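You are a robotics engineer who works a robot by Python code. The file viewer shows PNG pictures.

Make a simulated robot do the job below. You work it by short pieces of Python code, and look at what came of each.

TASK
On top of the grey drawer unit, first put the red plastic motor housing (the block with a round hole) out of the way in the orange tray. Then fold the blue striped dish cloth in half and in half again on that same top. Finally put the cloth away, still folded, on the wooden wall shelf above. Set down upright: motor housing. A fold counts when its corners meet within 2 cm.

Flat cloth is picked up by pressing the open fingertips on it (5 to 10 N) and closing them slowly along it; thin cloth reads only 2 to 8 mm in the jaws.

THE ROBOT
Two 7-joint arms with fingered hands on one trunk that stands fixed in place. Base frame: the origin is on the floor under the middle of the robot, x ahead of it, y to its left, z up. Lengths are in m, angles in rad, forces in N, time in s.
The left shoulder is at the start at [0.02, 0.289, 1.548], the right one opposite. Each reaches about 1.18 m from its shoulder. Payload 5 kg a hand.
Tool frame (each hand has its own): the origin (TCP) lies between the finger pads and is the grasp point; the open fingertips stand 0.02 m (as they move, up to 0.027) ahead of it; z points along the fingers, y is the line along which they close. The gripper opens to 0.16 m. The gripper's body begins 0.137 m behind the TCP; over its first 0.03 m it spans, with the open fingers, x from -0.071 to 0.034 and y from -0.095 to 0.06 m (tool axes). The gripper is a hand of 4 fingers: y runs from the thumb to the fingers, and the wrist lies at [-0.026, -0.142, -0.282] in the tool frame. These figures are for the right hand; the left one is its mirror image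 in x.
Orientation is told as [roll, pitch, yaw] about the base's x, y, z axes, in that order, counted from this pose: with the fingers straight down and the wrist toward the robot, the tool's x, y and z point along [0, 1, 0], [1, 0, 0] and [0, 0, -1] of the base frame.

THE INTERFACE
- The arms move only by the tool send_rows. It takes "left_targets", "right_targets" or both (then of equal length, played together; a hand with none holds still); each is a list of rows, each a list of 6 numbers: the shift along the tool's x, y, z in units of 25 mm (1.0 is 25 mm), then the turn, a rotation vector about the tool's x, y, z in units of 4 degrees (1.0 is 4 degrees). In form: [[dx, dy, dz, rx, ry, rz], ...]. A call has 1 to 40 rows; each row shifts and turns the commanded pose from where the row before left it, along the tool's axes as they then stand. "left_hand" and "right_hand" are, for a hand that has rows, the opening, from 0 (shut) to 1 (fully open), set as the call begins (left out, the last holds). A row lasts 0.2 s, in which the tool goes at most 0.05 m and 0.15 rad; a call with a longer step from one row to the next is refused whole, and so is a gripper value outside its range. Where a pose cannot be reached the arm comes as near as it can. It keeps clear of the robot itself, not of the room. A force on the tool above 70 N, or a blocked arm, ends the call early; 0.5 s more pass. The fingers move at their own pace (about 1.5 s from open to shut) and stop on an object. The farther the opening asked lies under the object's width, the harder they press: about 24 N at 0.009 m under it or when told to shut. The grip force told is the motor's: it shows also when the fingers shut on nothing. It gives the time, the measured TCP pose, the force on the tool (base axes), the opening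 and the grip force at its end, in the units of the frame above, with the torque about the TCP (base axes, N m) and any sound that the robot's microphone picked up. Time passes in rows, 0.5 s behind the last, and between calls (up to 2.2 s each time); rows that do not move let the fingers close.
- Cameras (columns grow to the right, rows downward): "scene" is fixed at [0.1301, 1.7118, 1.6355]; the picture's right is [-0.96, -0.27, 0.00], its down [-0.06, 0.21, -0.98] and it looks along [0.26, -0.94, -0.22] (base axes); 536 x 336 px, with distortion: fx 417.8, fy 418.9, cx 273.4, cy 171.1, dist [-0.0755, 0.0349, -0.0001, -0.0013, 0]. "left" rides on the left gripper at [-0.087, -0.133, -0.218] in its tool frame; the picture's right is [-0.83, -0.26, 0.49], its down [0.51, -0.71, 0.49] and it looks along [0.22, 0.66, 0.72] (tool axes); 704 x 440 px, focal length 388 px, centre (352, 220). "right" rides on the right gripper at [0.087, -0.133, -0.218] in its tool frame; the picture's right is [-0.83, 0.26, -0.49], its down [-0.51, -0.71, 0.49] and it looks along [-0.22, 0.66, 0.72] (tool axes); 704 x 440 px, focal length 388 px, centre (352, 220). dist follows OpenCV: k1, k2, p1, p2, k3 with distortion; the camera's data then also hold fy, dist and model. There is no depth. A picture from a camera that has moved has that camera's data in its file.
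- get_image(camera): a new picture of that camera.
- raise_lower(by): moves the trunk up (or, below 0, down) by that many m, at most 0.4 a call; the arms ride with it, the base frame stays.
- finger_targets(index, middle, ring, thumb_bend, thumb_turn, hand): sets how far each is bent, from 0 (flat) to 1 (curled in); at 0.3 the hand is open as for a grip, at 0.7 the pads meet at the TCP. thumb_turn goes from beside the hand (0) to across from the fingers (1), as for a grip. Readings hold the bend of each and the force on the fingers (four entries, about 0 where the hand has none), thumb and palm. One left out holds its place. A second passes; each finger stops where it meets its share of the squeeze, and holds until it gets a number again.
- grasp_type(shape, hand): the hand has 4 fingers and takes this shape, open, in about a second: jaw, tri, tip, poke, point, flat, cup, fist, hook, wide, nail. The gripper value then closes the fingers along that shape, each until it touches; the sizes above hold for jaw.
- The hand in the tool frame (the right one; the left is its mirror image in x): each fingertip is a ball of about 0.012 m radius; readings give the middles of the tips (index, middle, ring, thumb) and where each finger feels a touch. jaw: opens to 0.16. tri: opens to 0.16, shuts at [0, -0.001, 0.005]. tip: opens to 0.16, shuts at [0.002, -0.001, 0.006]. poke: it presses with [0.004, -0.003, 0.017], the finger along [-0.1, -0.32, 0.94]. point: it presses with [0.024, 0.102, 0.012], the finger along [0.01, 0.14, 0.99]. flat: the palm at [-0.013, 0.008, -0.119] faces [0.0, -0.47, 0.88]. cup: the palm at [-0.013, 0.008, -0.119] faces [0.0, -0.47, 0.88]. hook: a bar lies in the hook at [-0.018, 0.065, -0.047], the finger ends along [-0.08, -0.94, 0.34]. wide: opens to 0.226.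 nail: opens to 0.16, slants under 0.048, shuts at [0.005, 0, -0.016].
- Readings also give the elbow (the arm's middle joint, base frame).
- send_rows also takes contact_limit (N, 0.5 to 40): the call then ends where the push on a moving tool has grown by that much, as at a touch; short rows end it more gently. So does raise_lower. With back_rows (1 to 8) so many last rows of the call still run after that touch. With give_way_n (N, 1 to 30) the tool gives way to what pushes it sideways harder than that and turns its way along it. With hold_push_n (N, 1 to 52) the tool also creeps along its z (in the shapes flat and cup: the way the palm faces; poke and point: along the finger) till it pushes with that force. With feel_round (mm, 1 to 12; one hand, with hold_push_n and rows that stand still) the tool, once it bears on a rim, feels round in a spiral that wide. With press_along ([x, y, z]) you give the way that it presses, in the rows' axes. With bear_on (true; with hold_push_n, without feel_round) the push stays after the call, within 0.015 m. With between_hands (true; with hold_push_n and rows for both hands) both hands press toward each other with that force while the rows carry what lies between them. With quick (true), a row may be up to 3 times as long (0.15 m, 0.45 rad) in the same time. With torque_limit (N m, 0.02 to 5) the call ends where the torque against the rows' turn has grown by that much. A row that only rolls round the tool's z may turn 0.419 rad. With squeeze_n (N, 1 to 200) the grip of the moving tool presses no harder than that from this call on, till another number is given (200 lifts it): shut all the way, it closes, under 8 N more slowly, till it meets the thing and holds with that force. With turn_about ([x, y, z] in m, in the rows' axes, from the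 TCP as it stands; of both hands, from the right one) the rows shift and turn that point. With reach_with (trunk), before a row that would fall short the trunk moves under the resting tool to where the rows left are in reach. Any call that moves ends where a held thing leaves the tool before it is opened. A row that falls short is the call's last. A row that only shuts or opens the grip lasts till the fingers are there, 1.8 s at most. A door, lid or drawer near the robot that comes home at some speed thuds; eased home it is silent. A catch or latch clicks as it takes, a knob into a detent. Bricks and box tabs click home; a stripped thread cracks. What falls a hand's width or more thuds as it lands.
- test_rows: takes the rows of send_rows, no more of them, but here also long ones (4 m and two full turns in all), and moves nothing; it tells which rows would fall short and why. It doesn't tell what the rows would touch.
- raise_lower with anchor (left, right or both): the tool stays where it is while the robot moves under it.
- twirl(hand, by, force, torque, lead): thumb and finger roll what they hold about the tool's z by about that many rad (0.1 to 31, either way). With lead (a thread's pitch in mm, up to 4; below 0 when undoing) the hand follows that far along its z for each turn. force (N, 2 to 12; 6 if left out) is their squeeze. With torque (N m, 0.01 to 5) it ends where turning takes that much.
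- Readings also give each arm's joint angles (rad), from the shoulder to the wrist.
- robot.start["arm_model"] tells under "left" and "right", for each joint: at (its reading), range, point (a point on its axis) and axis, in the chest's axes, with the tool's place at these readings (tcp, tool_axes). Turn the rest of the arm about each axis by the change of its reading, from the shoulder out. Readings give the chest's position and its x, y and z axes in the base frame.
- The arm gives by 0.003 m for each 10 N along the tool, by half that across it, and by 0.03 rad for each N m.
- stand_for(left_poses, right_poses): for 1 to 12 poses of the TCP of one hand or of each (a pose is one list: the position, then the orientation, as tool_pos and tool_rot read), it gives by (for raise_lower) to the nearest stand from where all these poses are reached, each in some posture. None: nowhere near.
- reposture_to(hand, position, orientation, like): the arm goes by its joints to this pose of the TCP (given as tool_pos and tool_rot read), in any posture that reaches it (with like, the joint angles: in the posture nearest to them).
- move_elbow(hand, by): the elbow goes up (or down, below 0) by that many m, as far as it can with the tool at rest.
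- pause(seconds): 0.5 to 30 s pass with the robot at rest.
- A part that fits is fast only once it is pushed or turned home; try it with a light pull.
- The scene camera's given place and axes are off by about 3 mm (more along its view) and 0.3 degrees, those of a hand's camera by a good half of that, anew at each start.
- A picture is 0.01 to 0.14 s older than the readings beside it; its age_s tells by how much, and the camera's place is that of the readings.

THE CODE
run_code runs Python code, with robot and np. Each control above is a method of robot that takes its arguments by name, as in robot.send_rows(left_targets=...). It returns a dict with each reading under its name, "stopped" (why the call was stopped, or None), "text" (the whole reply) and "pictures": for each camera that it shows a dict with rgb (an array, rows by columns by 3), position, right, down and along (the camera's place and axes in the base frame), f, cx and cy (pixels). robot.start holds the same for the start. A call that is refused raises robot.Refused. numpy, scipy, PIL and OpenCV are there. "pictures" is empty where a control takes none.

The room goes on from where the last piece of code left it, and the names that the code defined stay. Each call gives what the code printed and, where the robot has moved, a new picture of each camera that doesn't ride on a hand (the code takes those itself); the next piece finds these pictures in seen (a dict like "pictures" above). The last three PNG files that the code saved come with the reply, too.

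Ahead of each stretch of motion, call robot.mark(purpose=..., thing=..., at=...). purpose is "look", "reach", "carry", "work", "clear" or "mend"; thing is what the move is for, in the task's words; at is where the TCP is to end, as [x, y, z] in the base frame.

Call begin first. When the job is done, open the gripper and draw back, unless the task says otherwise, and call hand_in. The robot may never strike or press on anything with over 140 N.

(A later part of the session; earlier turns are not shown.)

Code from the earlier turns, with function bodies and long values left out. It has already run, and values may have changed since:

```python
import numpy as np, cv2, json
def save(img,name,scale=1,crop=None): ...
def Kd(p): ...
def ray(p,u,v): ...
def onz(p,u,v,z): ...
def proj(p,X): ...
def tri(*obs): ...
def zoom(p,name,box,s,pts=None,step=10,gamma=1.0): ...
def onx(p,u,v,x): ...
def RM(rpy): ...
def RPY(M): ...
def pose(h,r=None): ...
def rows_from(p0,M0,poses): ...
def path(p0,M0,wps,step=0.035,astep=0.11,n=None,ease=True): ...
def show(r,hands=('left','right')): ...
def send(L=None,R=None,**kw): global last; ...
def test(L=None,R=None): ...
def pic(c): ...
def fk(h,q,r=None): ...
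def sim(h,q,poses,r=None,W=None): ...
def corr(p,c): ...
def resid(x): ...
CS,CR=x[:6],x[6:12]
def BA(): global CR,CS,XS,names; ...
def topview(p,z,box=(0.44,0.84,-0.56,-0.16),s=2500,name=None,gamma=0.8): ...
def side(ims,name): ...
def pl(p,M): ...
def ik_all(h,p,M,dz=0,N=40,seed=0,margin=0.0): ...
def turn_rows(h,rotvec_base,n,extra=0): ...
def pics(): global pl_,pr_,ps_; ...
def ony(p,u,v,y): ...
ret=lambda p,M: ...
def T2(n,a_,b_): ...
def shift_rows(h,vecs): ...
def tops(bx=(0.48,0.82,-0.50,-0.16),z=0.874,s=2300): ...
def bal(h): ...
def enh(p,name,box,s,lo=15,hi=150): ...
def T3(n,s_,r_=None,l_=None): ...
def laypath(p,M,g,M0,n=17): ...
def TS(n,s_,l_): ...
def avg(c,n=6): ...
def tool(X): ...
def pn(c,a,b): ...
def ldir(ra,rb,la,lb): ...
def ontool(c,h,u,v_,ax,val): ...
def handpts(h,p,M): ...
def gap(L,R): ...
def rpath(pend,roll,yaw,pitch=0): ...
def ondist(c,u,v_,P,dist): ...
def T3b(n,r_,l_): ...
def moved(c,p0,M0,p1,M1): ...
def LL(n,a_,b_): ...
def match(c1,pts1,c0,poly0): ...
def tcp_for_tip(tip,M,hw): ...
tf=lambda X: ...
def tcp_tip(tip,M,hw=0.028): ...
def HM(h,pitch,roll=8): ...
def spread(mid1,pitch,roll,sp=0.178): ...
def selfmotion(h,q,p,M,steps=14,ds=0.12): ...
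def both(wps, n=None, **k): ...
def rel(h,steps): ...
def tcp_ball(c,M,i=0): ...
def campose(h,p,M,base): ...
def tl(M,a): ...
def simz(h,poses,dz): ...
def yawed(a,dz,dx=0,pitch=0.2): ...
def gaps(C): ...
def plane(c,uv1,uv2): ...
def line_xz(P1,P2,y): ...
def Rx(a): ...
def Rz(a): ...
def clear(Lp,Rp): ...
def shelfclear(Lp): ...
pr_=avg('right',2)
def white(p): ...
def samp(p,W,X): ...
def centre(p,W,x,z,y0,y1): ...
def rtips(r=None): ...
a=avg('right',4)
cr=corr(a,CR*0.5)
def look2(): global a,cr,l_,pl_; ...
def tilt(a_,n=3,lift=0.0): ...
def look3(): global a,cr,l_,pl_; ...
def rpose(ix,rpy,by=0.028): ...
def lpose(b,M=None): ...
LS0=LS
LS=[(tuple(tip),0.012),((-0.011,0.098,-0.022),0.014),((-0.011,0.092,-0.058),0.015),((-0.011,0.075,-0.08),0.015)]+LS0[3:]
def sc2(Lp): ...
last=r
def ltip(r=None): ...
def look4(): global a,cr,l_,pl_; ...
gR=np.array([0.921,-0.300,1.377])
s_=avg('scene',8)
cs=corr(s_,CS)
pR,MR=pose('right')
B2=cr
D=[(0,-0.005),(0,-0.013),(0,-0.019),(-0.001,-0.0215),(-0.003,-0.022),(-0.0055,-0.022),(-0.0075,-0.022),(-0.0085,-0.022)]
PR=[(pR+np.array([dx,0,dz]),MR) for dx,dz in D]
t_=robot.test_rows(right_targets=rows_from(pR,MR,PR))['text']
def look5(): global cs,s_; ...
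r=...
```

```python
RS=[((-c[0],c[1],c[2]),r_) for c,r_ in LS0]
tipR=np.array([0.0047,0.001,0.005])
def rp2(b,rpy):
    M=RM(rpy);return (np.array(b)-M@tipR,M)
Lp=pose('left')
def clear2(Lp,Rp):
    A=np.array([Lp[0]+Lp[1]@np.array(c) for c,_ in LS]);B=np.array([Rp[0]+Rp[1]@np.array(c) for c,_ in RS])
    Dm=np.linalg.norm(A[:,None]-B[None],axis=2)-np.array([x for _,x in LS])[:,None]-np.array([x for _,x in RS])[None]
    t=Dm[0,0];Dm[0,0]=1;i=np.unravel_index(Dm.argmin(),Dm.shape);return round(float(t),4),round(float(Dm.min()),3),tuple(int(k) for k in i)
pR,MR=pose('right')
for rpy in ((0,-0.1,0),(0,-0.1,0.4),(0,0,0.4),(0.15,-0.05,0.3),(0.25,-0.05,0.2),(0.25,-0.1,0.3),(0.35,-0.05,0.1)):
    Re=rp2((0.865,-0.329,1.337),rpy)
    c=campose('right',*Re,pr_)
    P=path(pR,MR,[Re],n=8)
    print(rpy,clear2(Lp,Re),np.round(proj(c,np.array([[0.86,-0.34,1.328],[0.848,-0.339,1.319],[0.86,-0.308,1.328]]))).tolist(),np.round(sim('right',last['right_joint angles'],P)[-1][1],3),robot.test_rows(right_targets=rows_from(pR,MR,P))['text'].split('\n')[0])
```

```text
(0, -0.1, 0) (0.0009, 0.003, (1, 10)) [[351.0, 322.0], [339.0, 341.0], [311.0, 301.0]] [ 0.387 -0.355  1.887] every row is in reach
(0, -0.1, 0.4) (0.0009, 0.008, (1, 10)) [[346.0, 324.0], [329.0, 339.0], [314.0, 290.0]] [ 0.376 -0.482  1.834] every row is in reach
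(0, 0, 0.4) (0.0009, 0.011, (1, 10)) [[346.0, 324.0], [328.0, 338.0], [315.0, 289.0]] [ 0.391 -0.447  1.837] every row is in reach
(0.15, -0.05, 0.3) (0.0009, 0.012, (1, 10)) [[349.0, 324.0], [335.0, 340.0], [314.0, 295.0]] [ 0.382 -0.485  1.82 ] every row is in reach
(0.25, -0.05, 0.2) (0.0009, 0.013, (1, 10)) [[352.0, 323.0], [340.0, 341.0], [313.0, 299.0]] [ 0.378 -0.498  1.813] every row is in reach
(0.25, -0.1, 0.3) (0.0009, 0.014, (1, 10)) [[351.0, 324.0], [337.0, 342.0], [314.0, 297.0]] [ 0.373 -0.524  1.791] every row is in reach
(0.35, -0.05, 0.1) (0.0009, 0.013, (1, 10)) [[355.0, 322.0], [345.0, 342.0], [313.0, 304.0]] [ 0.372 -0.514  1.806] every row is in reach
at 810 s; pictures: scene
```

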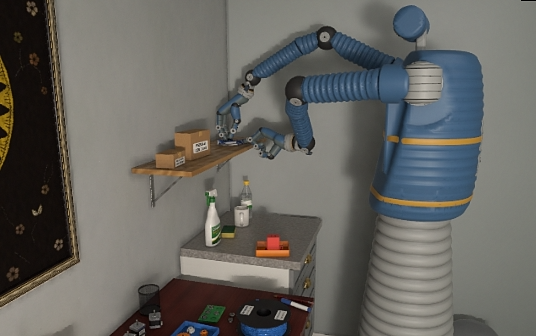

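```python
pR,MR=pose('right')
RPY=(0.08,-0.02,0.35)
Rh=rp2((0.885,-0.335,1.39),RPY)
def go_r(wps,n):
    for k in range(2):
        p,M=pose('right')
        P=path(p,M,wps if k==0 else wps[-1:],n=n if k==0 else max(5,n-2))
        t_=robot.test_rows(right_targets=rows_from(p,M,P))['text']
        if not t_.startswith('every row'): print(t_);return False
        r=send(R=P)
        if r['stopped'] is None: return True
        if 'held thing left' not in r['stopped']: return False
    return False
robot.mark(purpose='mend',thing='dish cloth',at=[float(x) for x in Rh[0]])
if go_r([(pR+np.array([0,0,0.022]),MR),Rh],9):
    r=robot.grasp_type(shape='poke',hand='right');last=r;show(r,['right']);print(r['right_fingertips'],r['right_bend'],rtips())
look5()
```

```text
t 812.0 stopped: None
right pos [0.8855, -0.3389, 1.3941] rot [0.077, -0.025, 0.349] F [0.5, 0.2, -0.3] T [-0.01, 0.01, 0.0] w 0.0161 grip 0.0 ff [0.0, 0.0, 0.1, 0.0, 0.1, 0.1] elbow [0.3723, -0.4518, 1.8554]
  > right joints allow a turn about the tool's z of: [1.92, -0.698]
  > stops so far: 1
t 813.6 stopped: None
right pos [0.8845, -0.3387, 1.3931] rot [0.076, -0.023, 0.349] F [-0.8, -0.6, -0.1] T [-0.02, -0.04, 0.08] w 0.0002 grip 0.0 ff [0.0, 0.1, 0.1, 0.0, 0.0, 0.0] elbow [0.3729, -0.4513, 1.8602]
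  > stops so far: 1
[[0.0045, 0.0052, 0.0052], [-0.0159, -0.0064, -0.0708], [-0.0449, -0.011, -0.0801], [0.0159, -0.002, -0.0618]] [0.7, 0.92, 0.92, 1.0, 0.96] [[ 0.8878 -0.3323  1.3884]
 [ 0.8842 -0.3614  1.4623]
 [ 0.8899 -0.3908  1.4693]
 [ 0.8774 -0.3294  1.4559]]
at 814 s; pictures: scene, r.png, z.png, z2.png
```

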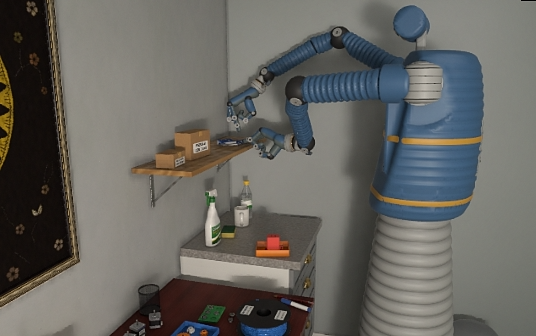

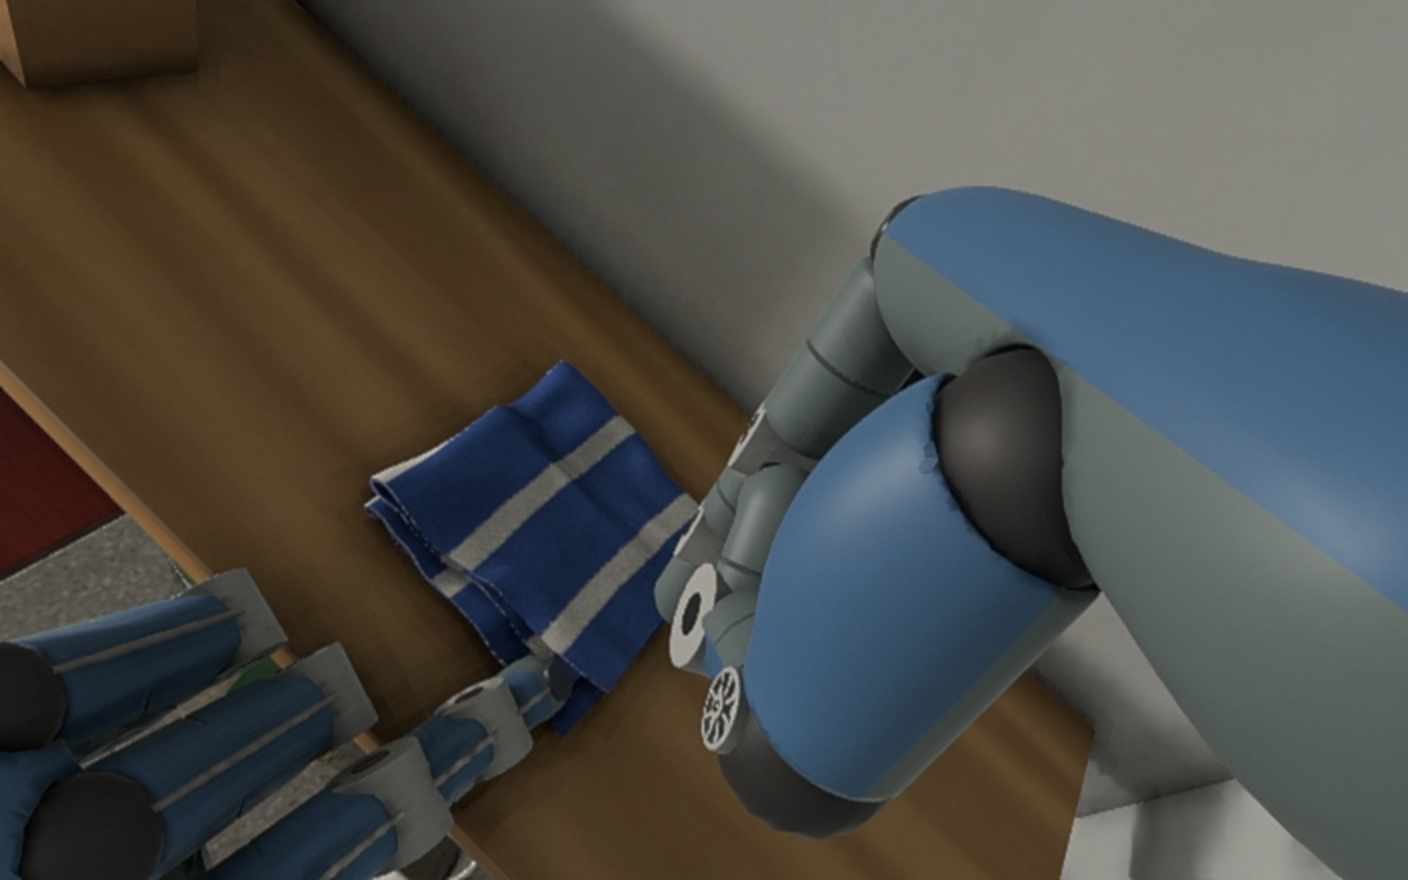

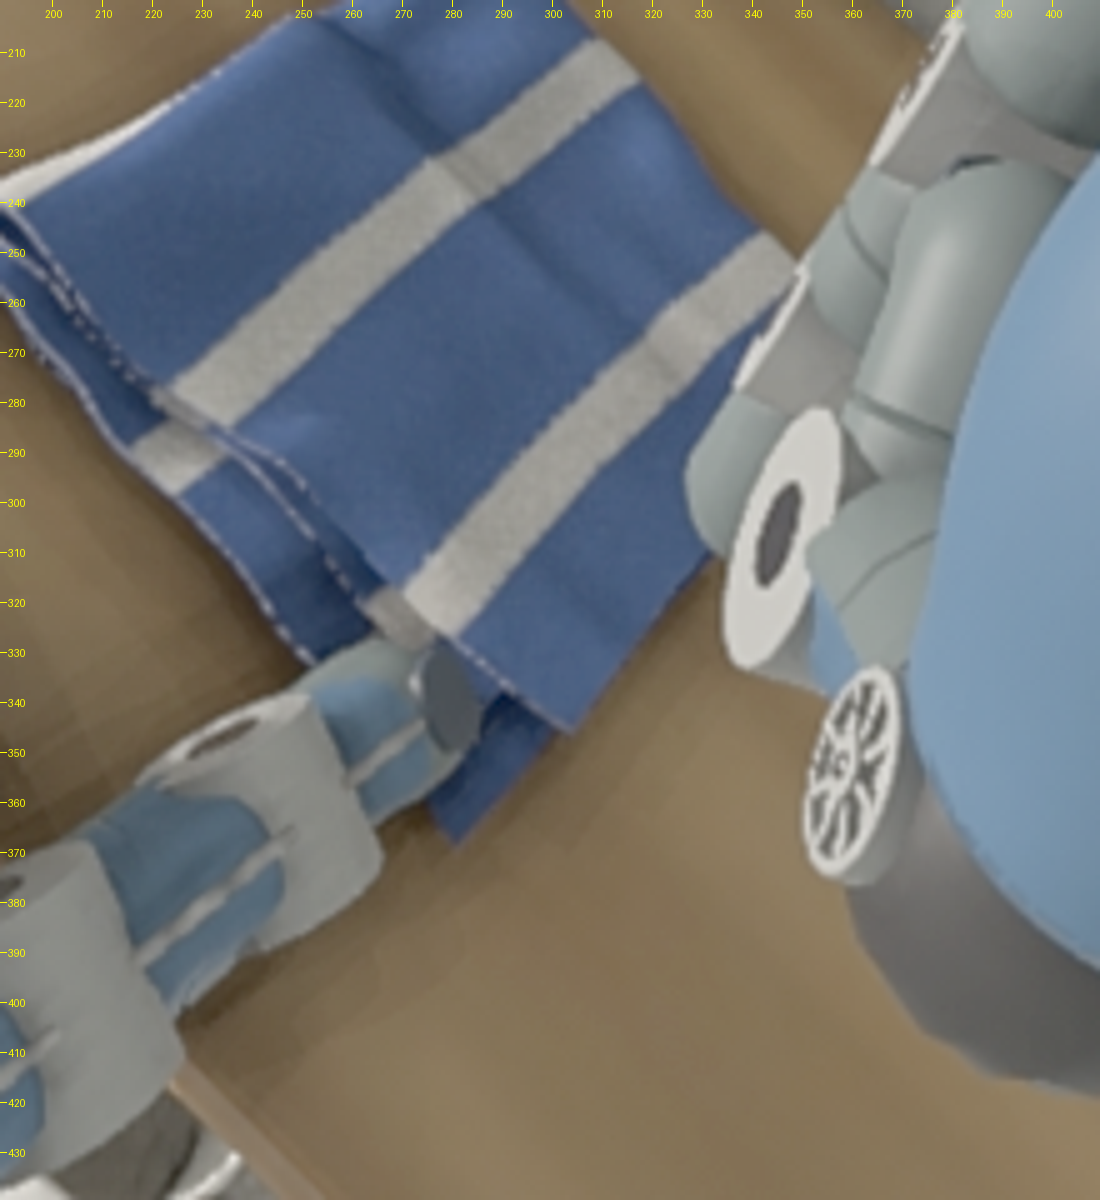

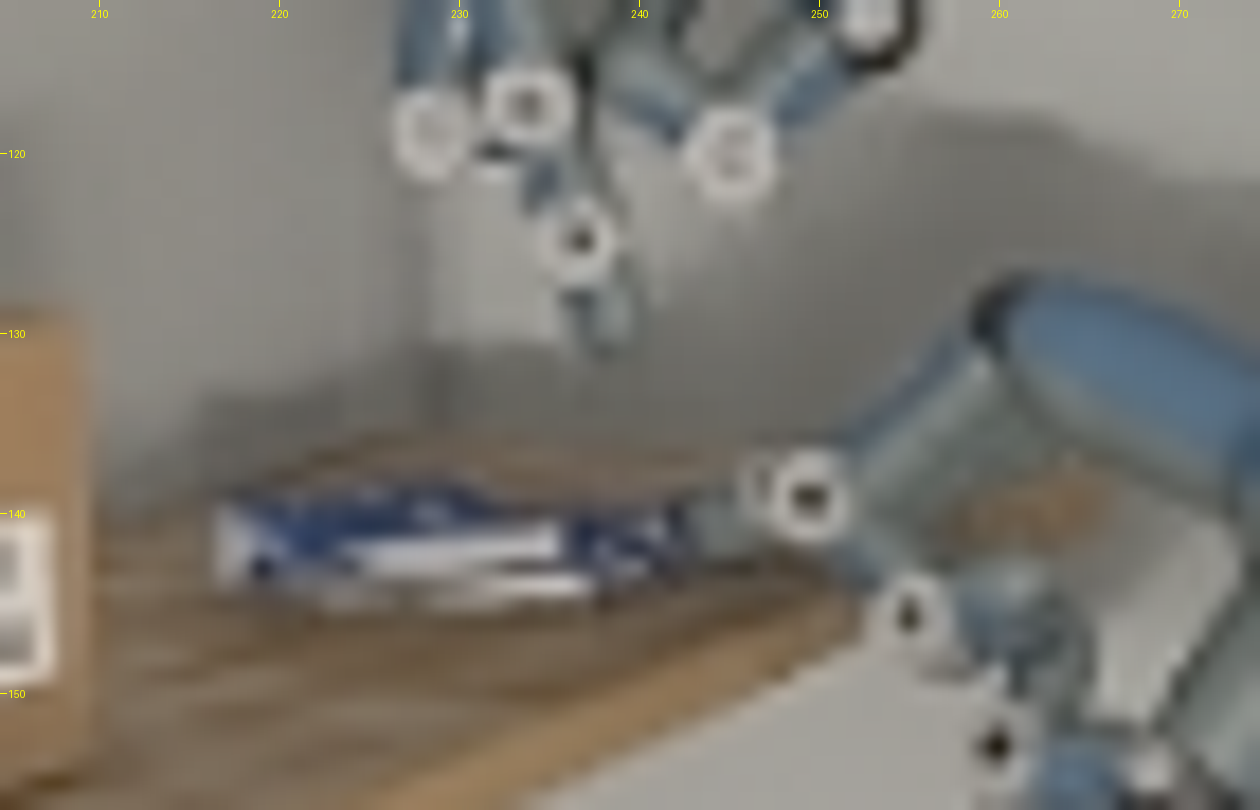

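```python
for nm,u1,u2 in (('C1',(349.5,407),(304,346.5)),('C4',(330,433.5),(280.5,368.5)),('top s2 right',(319,396),(280,327.5)),('top s2 left',(305,389),(270,318.5)),('2nd s2 left',(297,393),(262,321))):
    print(nm,tri((B2,*u1),(cr,*u2)))
print(ltip(),proj(cr,ltip()))
zoom(a,'z.png',(245,305,325,380),14,gamma=0.55)
```

```text
C1 (array([ 0.8646, -0.3381,  1.3394]), [0.0007, 0.0007])
C4 (array([ 0.8463, -0.3361,  1.3252]), [0.0008, 0.0008])
top s2 right (array([ 0.8635, -0.3152,  1.3366]), [0.0009, 0.0009])
top s2 left (array([ 0.8643, -0.3049,  1.3338]), [0.001, 0.001])
2nd s2 left (array([ 0.8605, -0.3017,  1.3297]), [0.001, 0.001])
[ 0.8429 -0.3167  1.331 ] [[259.3521 351.3679]]
at 814 s; pictures: z.png
```

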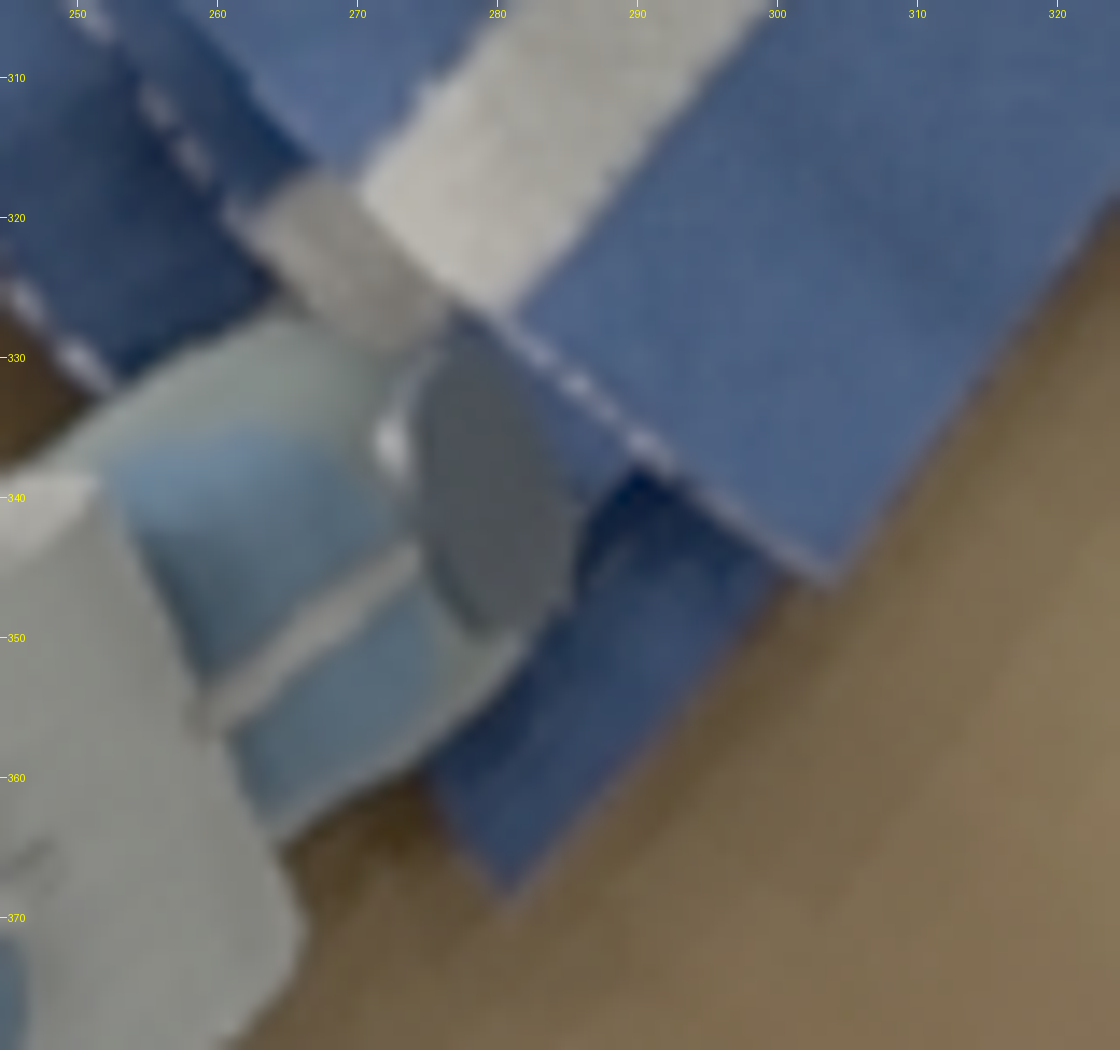

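```python
print('nail',[np.round(onz(cr,u,v,1.334),4) for u,v in ((277,328),(284,337),(286,343),(280,350))])
pR,MR=pose('right');tipR=np.array(last['right_fingertips'][0]);b0=pR+MR@tipR;print(b0,tipR)
B=[(0.885,-0.332,1.380),(0.881,-0.331,1.367),(0.878,-0.330,1.356),(0.8775,-0.330,1.349),(0.8785,-0.330,1.344),(0.8795,-0.330,1.341),(0.880,-0.330,1.339)]
PR=[(pR+np.array(b)-b0,MR) for b in B]
print([clear2(pose('left'),x) for x in PR])
t_=robot.test_rows(right_targets=rows_from(pR,MR,PR))['text'];print(t_)
if t_.startswith('every row'):
    r=send(R=PR);print(ltip(),r['left_finger forces'],rtips()[0],r.get('right_touch'));look5()
    zoom(a,'z.png',(250,250,380,380),9,gamma=0.55)
```

```text
nail [array([ 0.8636, -0.3143,  1.334 ]), array([ 0.8623, -0.3228,  1.334 ]), array([ 0.86  , -0.3269,  1.334 ]), array([ 0.853 , -0.3271,  1.334 ])]
[ 0.8878 -0.3323  1.3884] [0.0045 0.0052 0.0052]
[(0.0401, 0.038, (1, 0)), (0.0278, 0.029, (1, 0)), (0.0183, 0.024, (1, 0)), (0.0143, 0.024, (1, 0)), (0.0131, 0.024, (1, 10)), (0.013, 0.022, (1, 10)), (0.013, 0.021, (1, 10))]
every row is in reach
right fingertips at the last pose, as now bent (base frame): [[0.879, -0.331, 1.34], [0.88, -0.359, 1.416], [0.885, -0.388, 1.427], [0.871, -0.333, 1.409]]
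t 815.8 stopped: None
right pos [0.8781, -0.3367, 1.344] rot [0.08, -0.024, 0.347] F [-0.1, -0.6, -0.2] T [0.04, 0.02, 0.04] w 0.0002 grip 0.1 ff [0.0, 0.0, 0.1, 0.0, 0.0, 0.1] elbow [0.3818, -0.4577, 1.8378]
  > right joints allow a turn about the tool's z of: [2.094, -0.873]
  > stops so far: 1
[ 0.8434 -0.3164  1.3309] [0.0, 0.0, 0.1, 0.0, 0.0, 0.0] [ 0.877  -0.3307  1.3393] None
at 816 s; pictures: scene, r.png, z2.png, z.png
```

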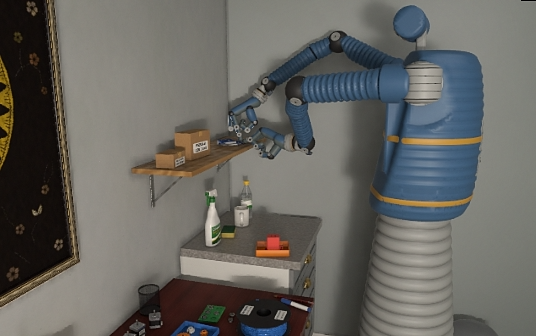

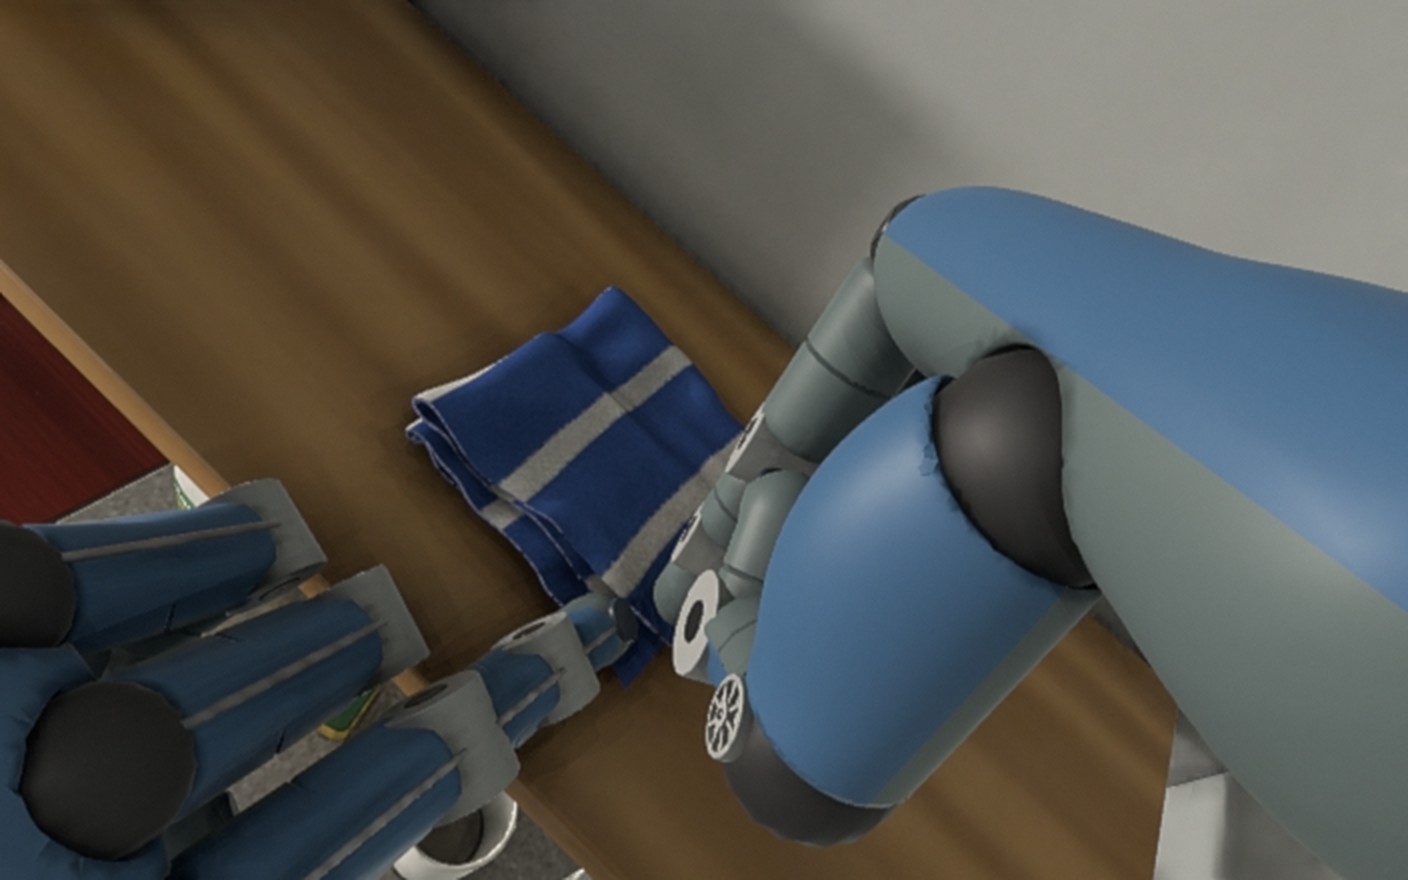

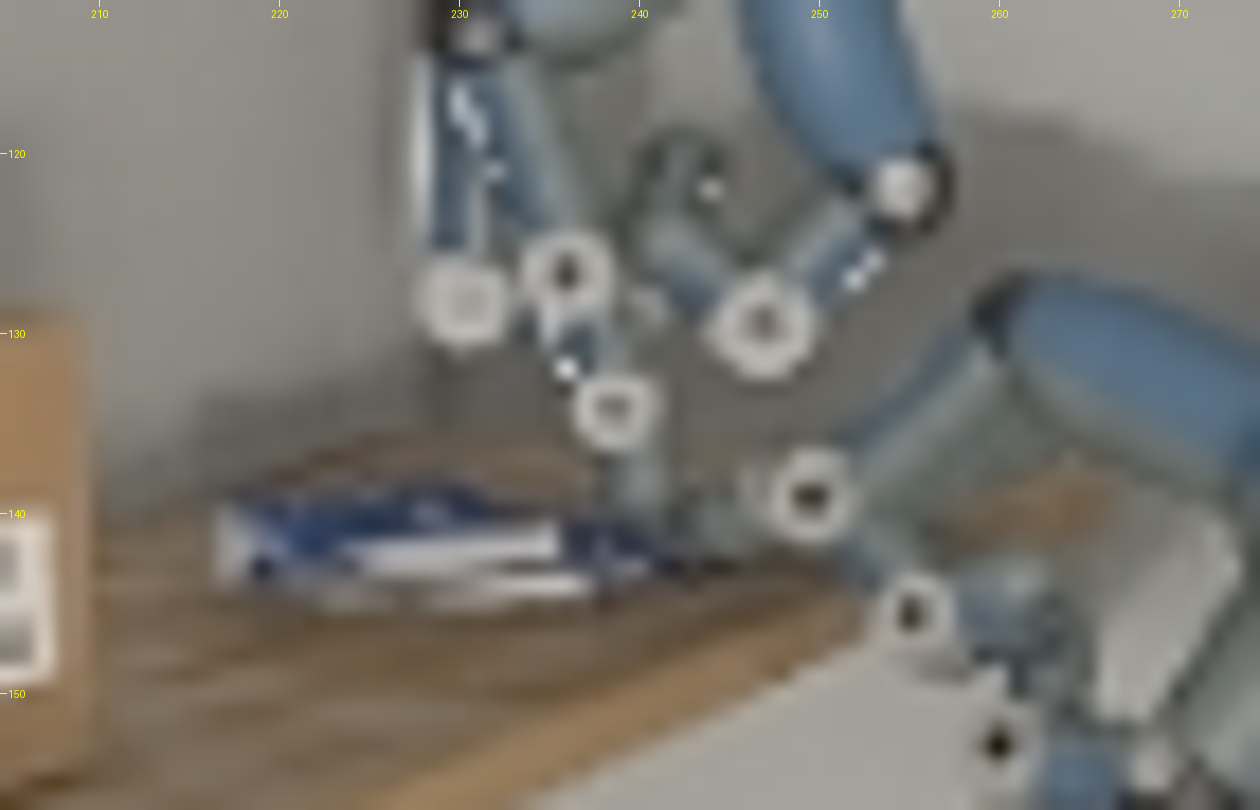

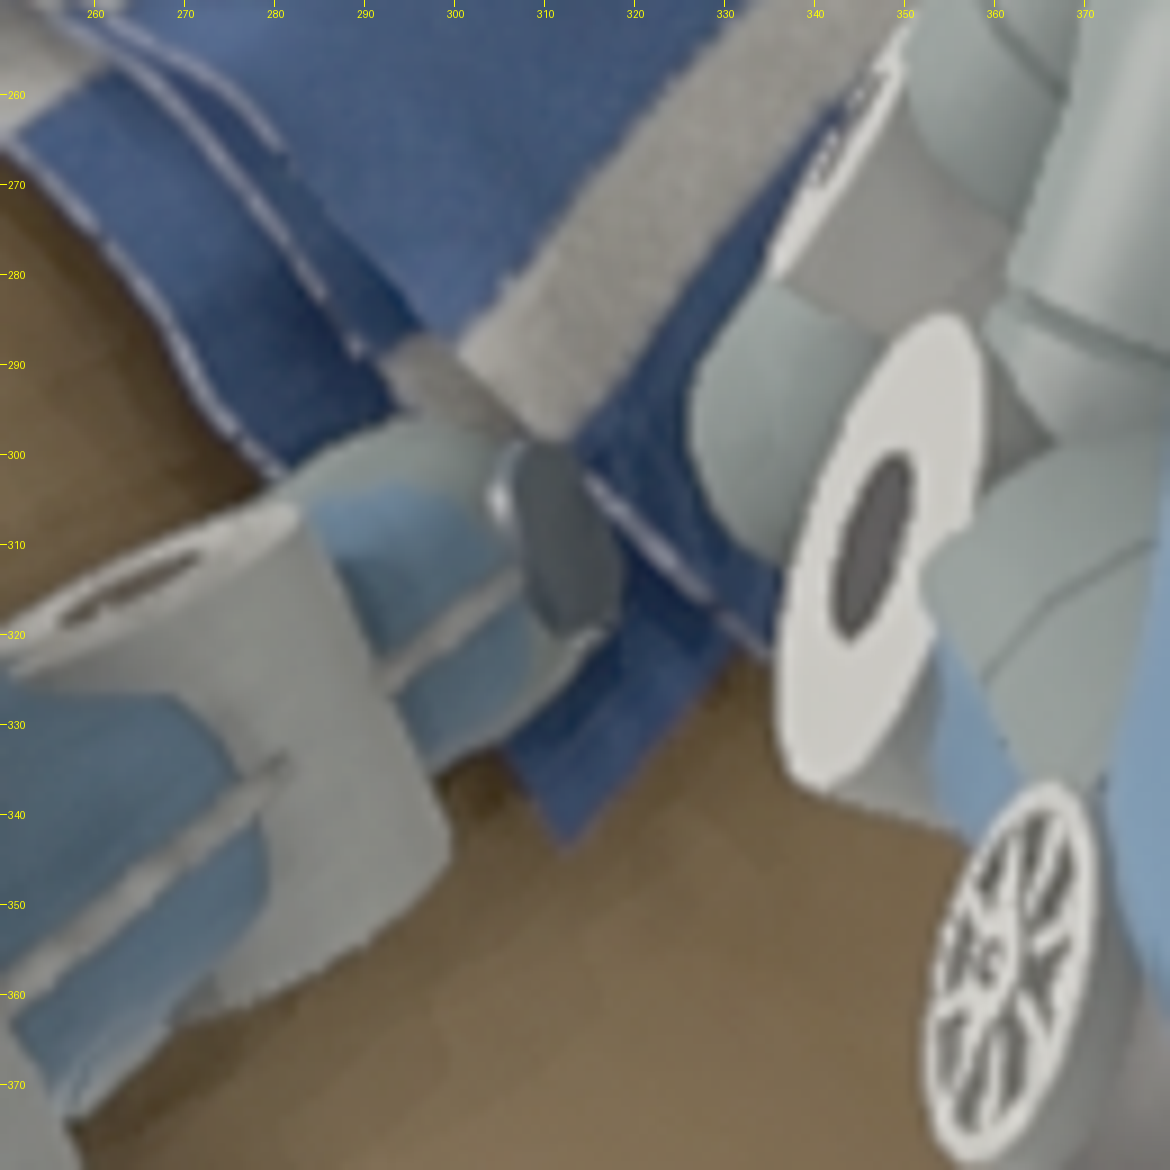

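```python
B3=cr
pR,MR=pose('right');pL,ML=pose('left')
ss=(0.45,0.8,1.0,1.0)
PR=[(pR+np.array([0.001,-0.0005,-0.003])*s,MR) for s in ss]
PL=[(pL+np.array([0.0003,0,-0.0007])*s,ML) for s in ss]
r=send(L=PL,R=PR);print(ltip(),r.get('left_touch'),rtips()[0],r.get('right_touch'));look4()
zoom(a,'z.png',(250,250,380,380),9,gamma=0.55)
```

```text
t 816.9 stopped: None
left pos [0.7893, -0.2678, 1.2712] rot [0.441, -0.799, -0.607] F [0.3, -0.2, 0.9] T [0.01, 0.0, 0.01] w 0.1046 grip 0.2 ff [0.1, 0.0, 0.0, 0.0, 0.0, 0.1] elbow [0.4464, 0.1575, 1.6074]
right pos [0.8795, -0.3371, 1.341] rot [0.08, -0.024, 0.347] F [-0.2, 0.5, 0.9] T [-0.03, -0.01, 0.02] w 0.0002 grip 0.0 ff [0.1, 0.0, 0.1, 0.1, 0.0, 0.0] elbow [0.3833, -0.4612, 1.8324]
  > left joints allow a turn about the tool's z of: [2.269, -0.873]
  > right joints allow a turn about the tool's z of: [2.094, -0.873]
  > stops so far: 1
[ 0.8429 -0.3147  1.3304] None [ 0.8792 -0.3318  1.3364] None
at 817 s; pictures: scene, l.png, r.png, z.png
```

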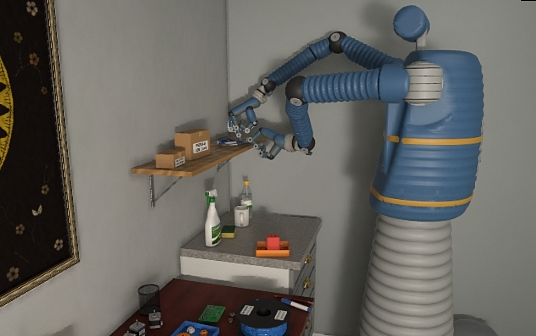

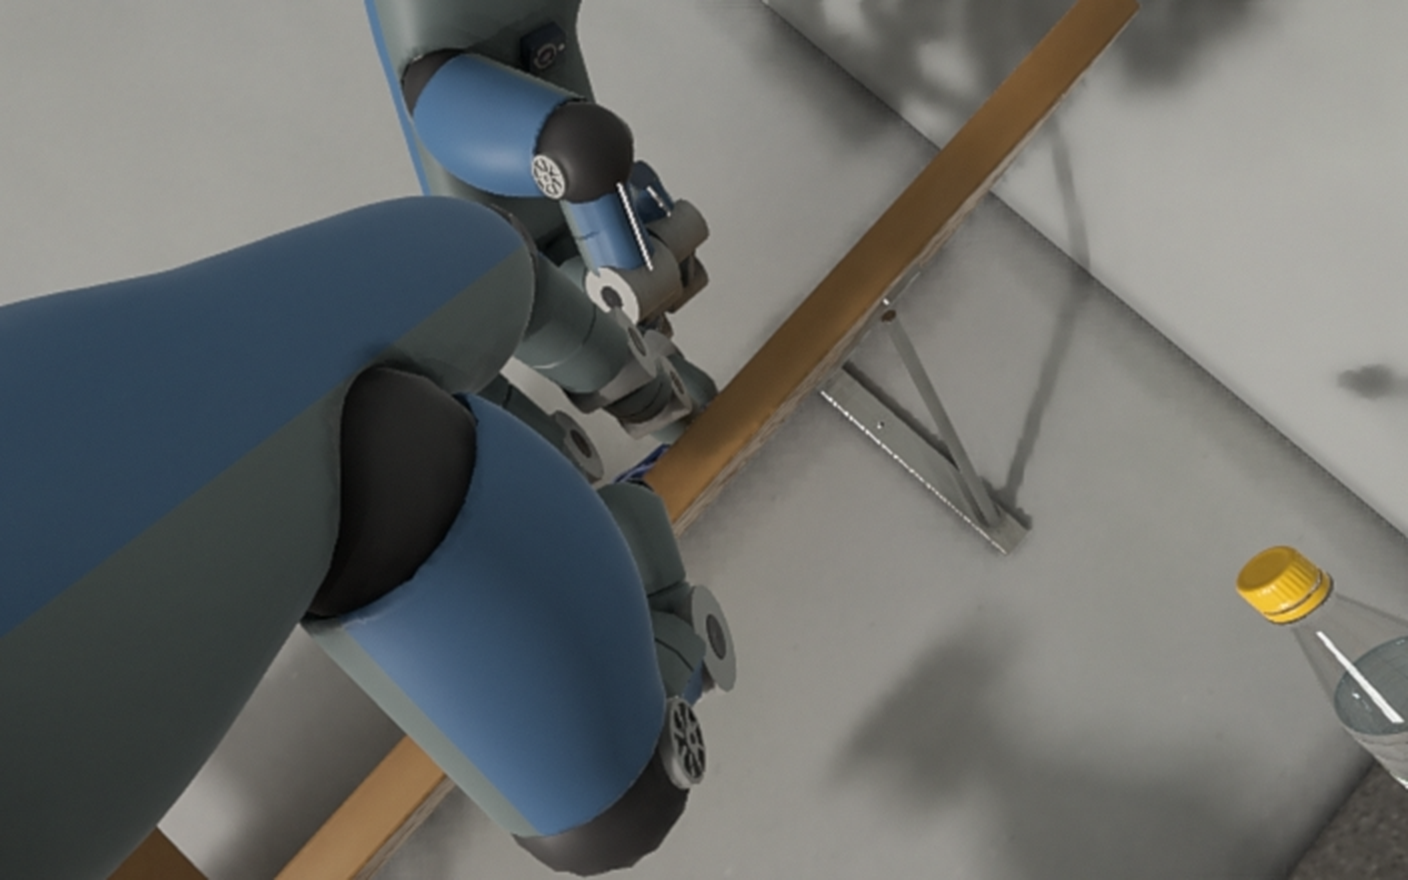

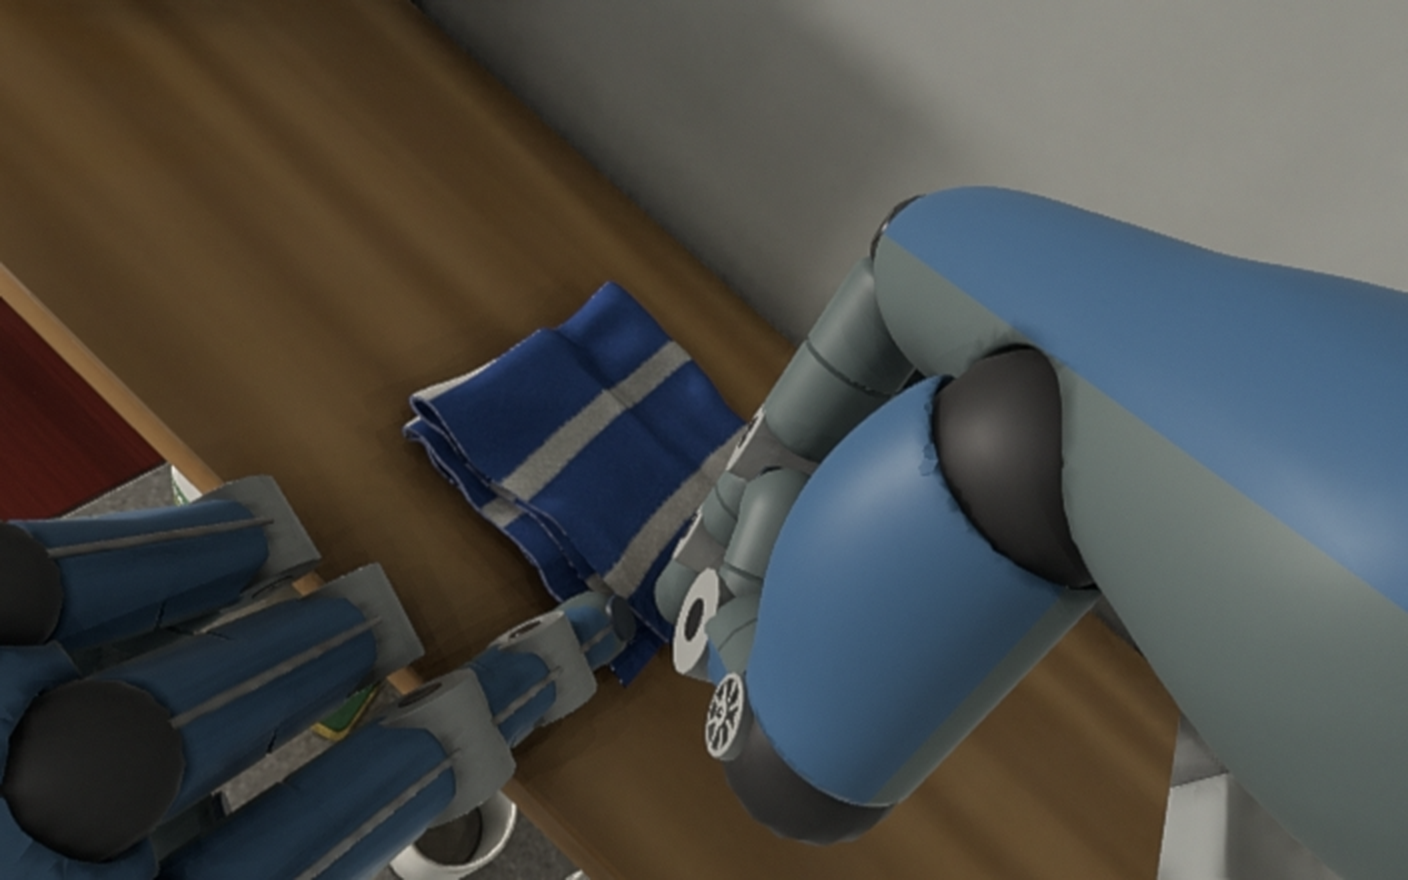

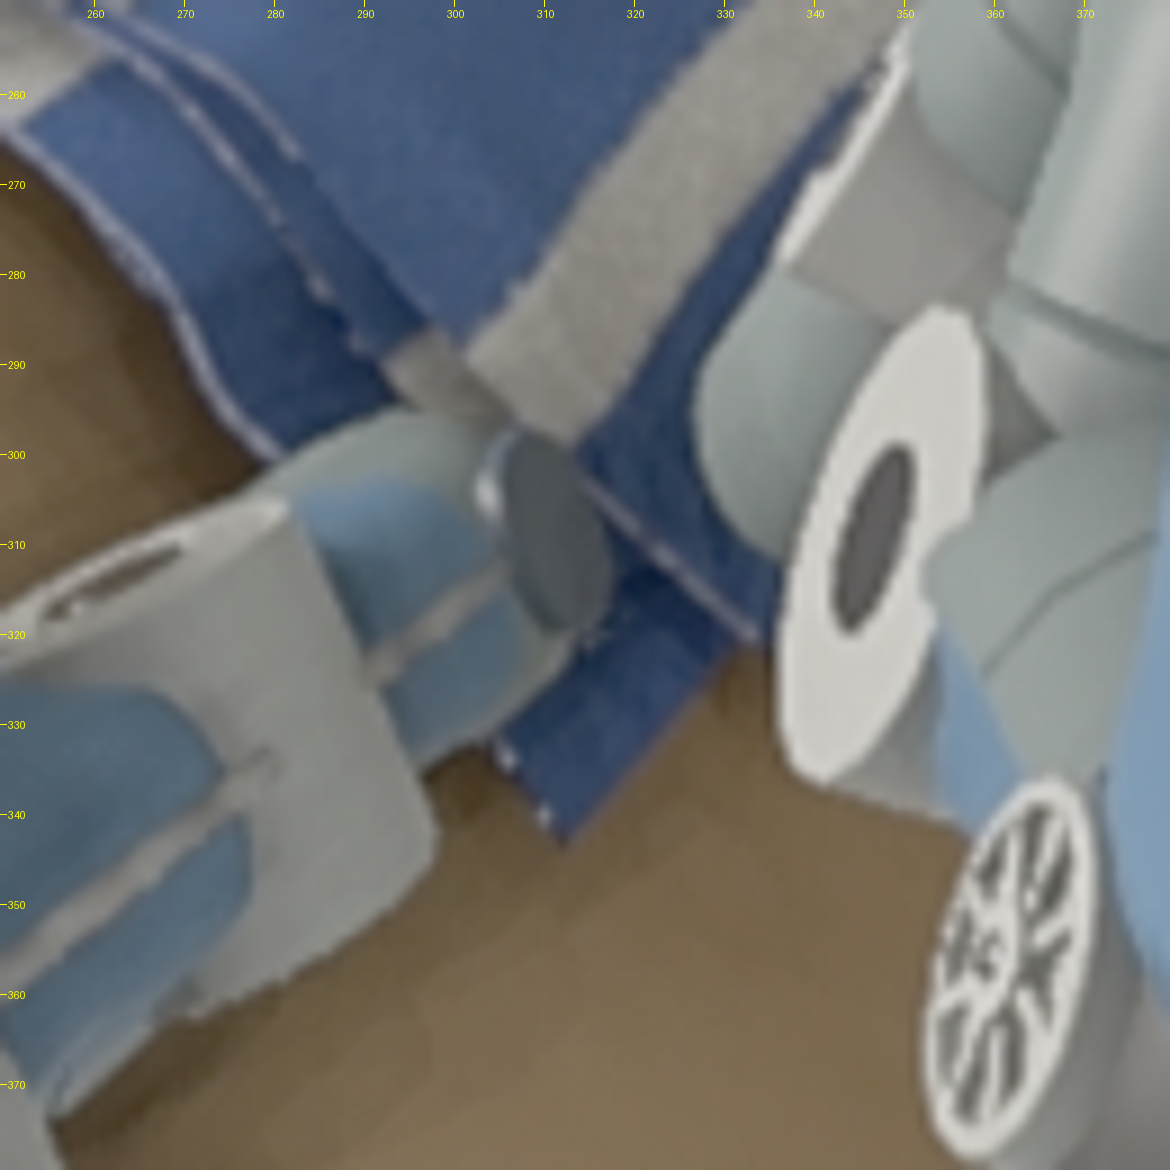

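```python
B4=cr
pR,MR=pose('right')
PR=[(pR+np.array([dx,dx*0.1,0]),MR) for dx in (-0.001,-0.0025,-0.004,-0.005)]
r=send(R=PR);print(ltip(),r['left_finger forces'],rtips()[0],r.get('right_touch'));look4()
zoom(a,'z.png',(250,250,380,380),9,gamma=0.55)
```

```text
t 818.3 stopped: None
right pos [0.8749, -0.338, 1.3414] rot [0.076, -0.026, 0.348] F [1.0, -0.2, 0.9] T [0.01, -0.01, -0.02] w 0.0002 grip 0.1 ff [0.0, 0.0, 0.1, 0.0, 0.1, 0.0] elbow [0.3807, -0.4618, 1.8383]
  > right joints allow a turn about the tool's z of: [2.094, -0.873]
  > stops so far: 1
[ 0.8428 -0.3148  1.3304] [0.0, 0.0, 0.0, 0.0, 0.1, 0.1] [ 0.8754 -0.3324  1.3367] None
at 818 s; pictures: scene, l.png, r.png, z.png
```

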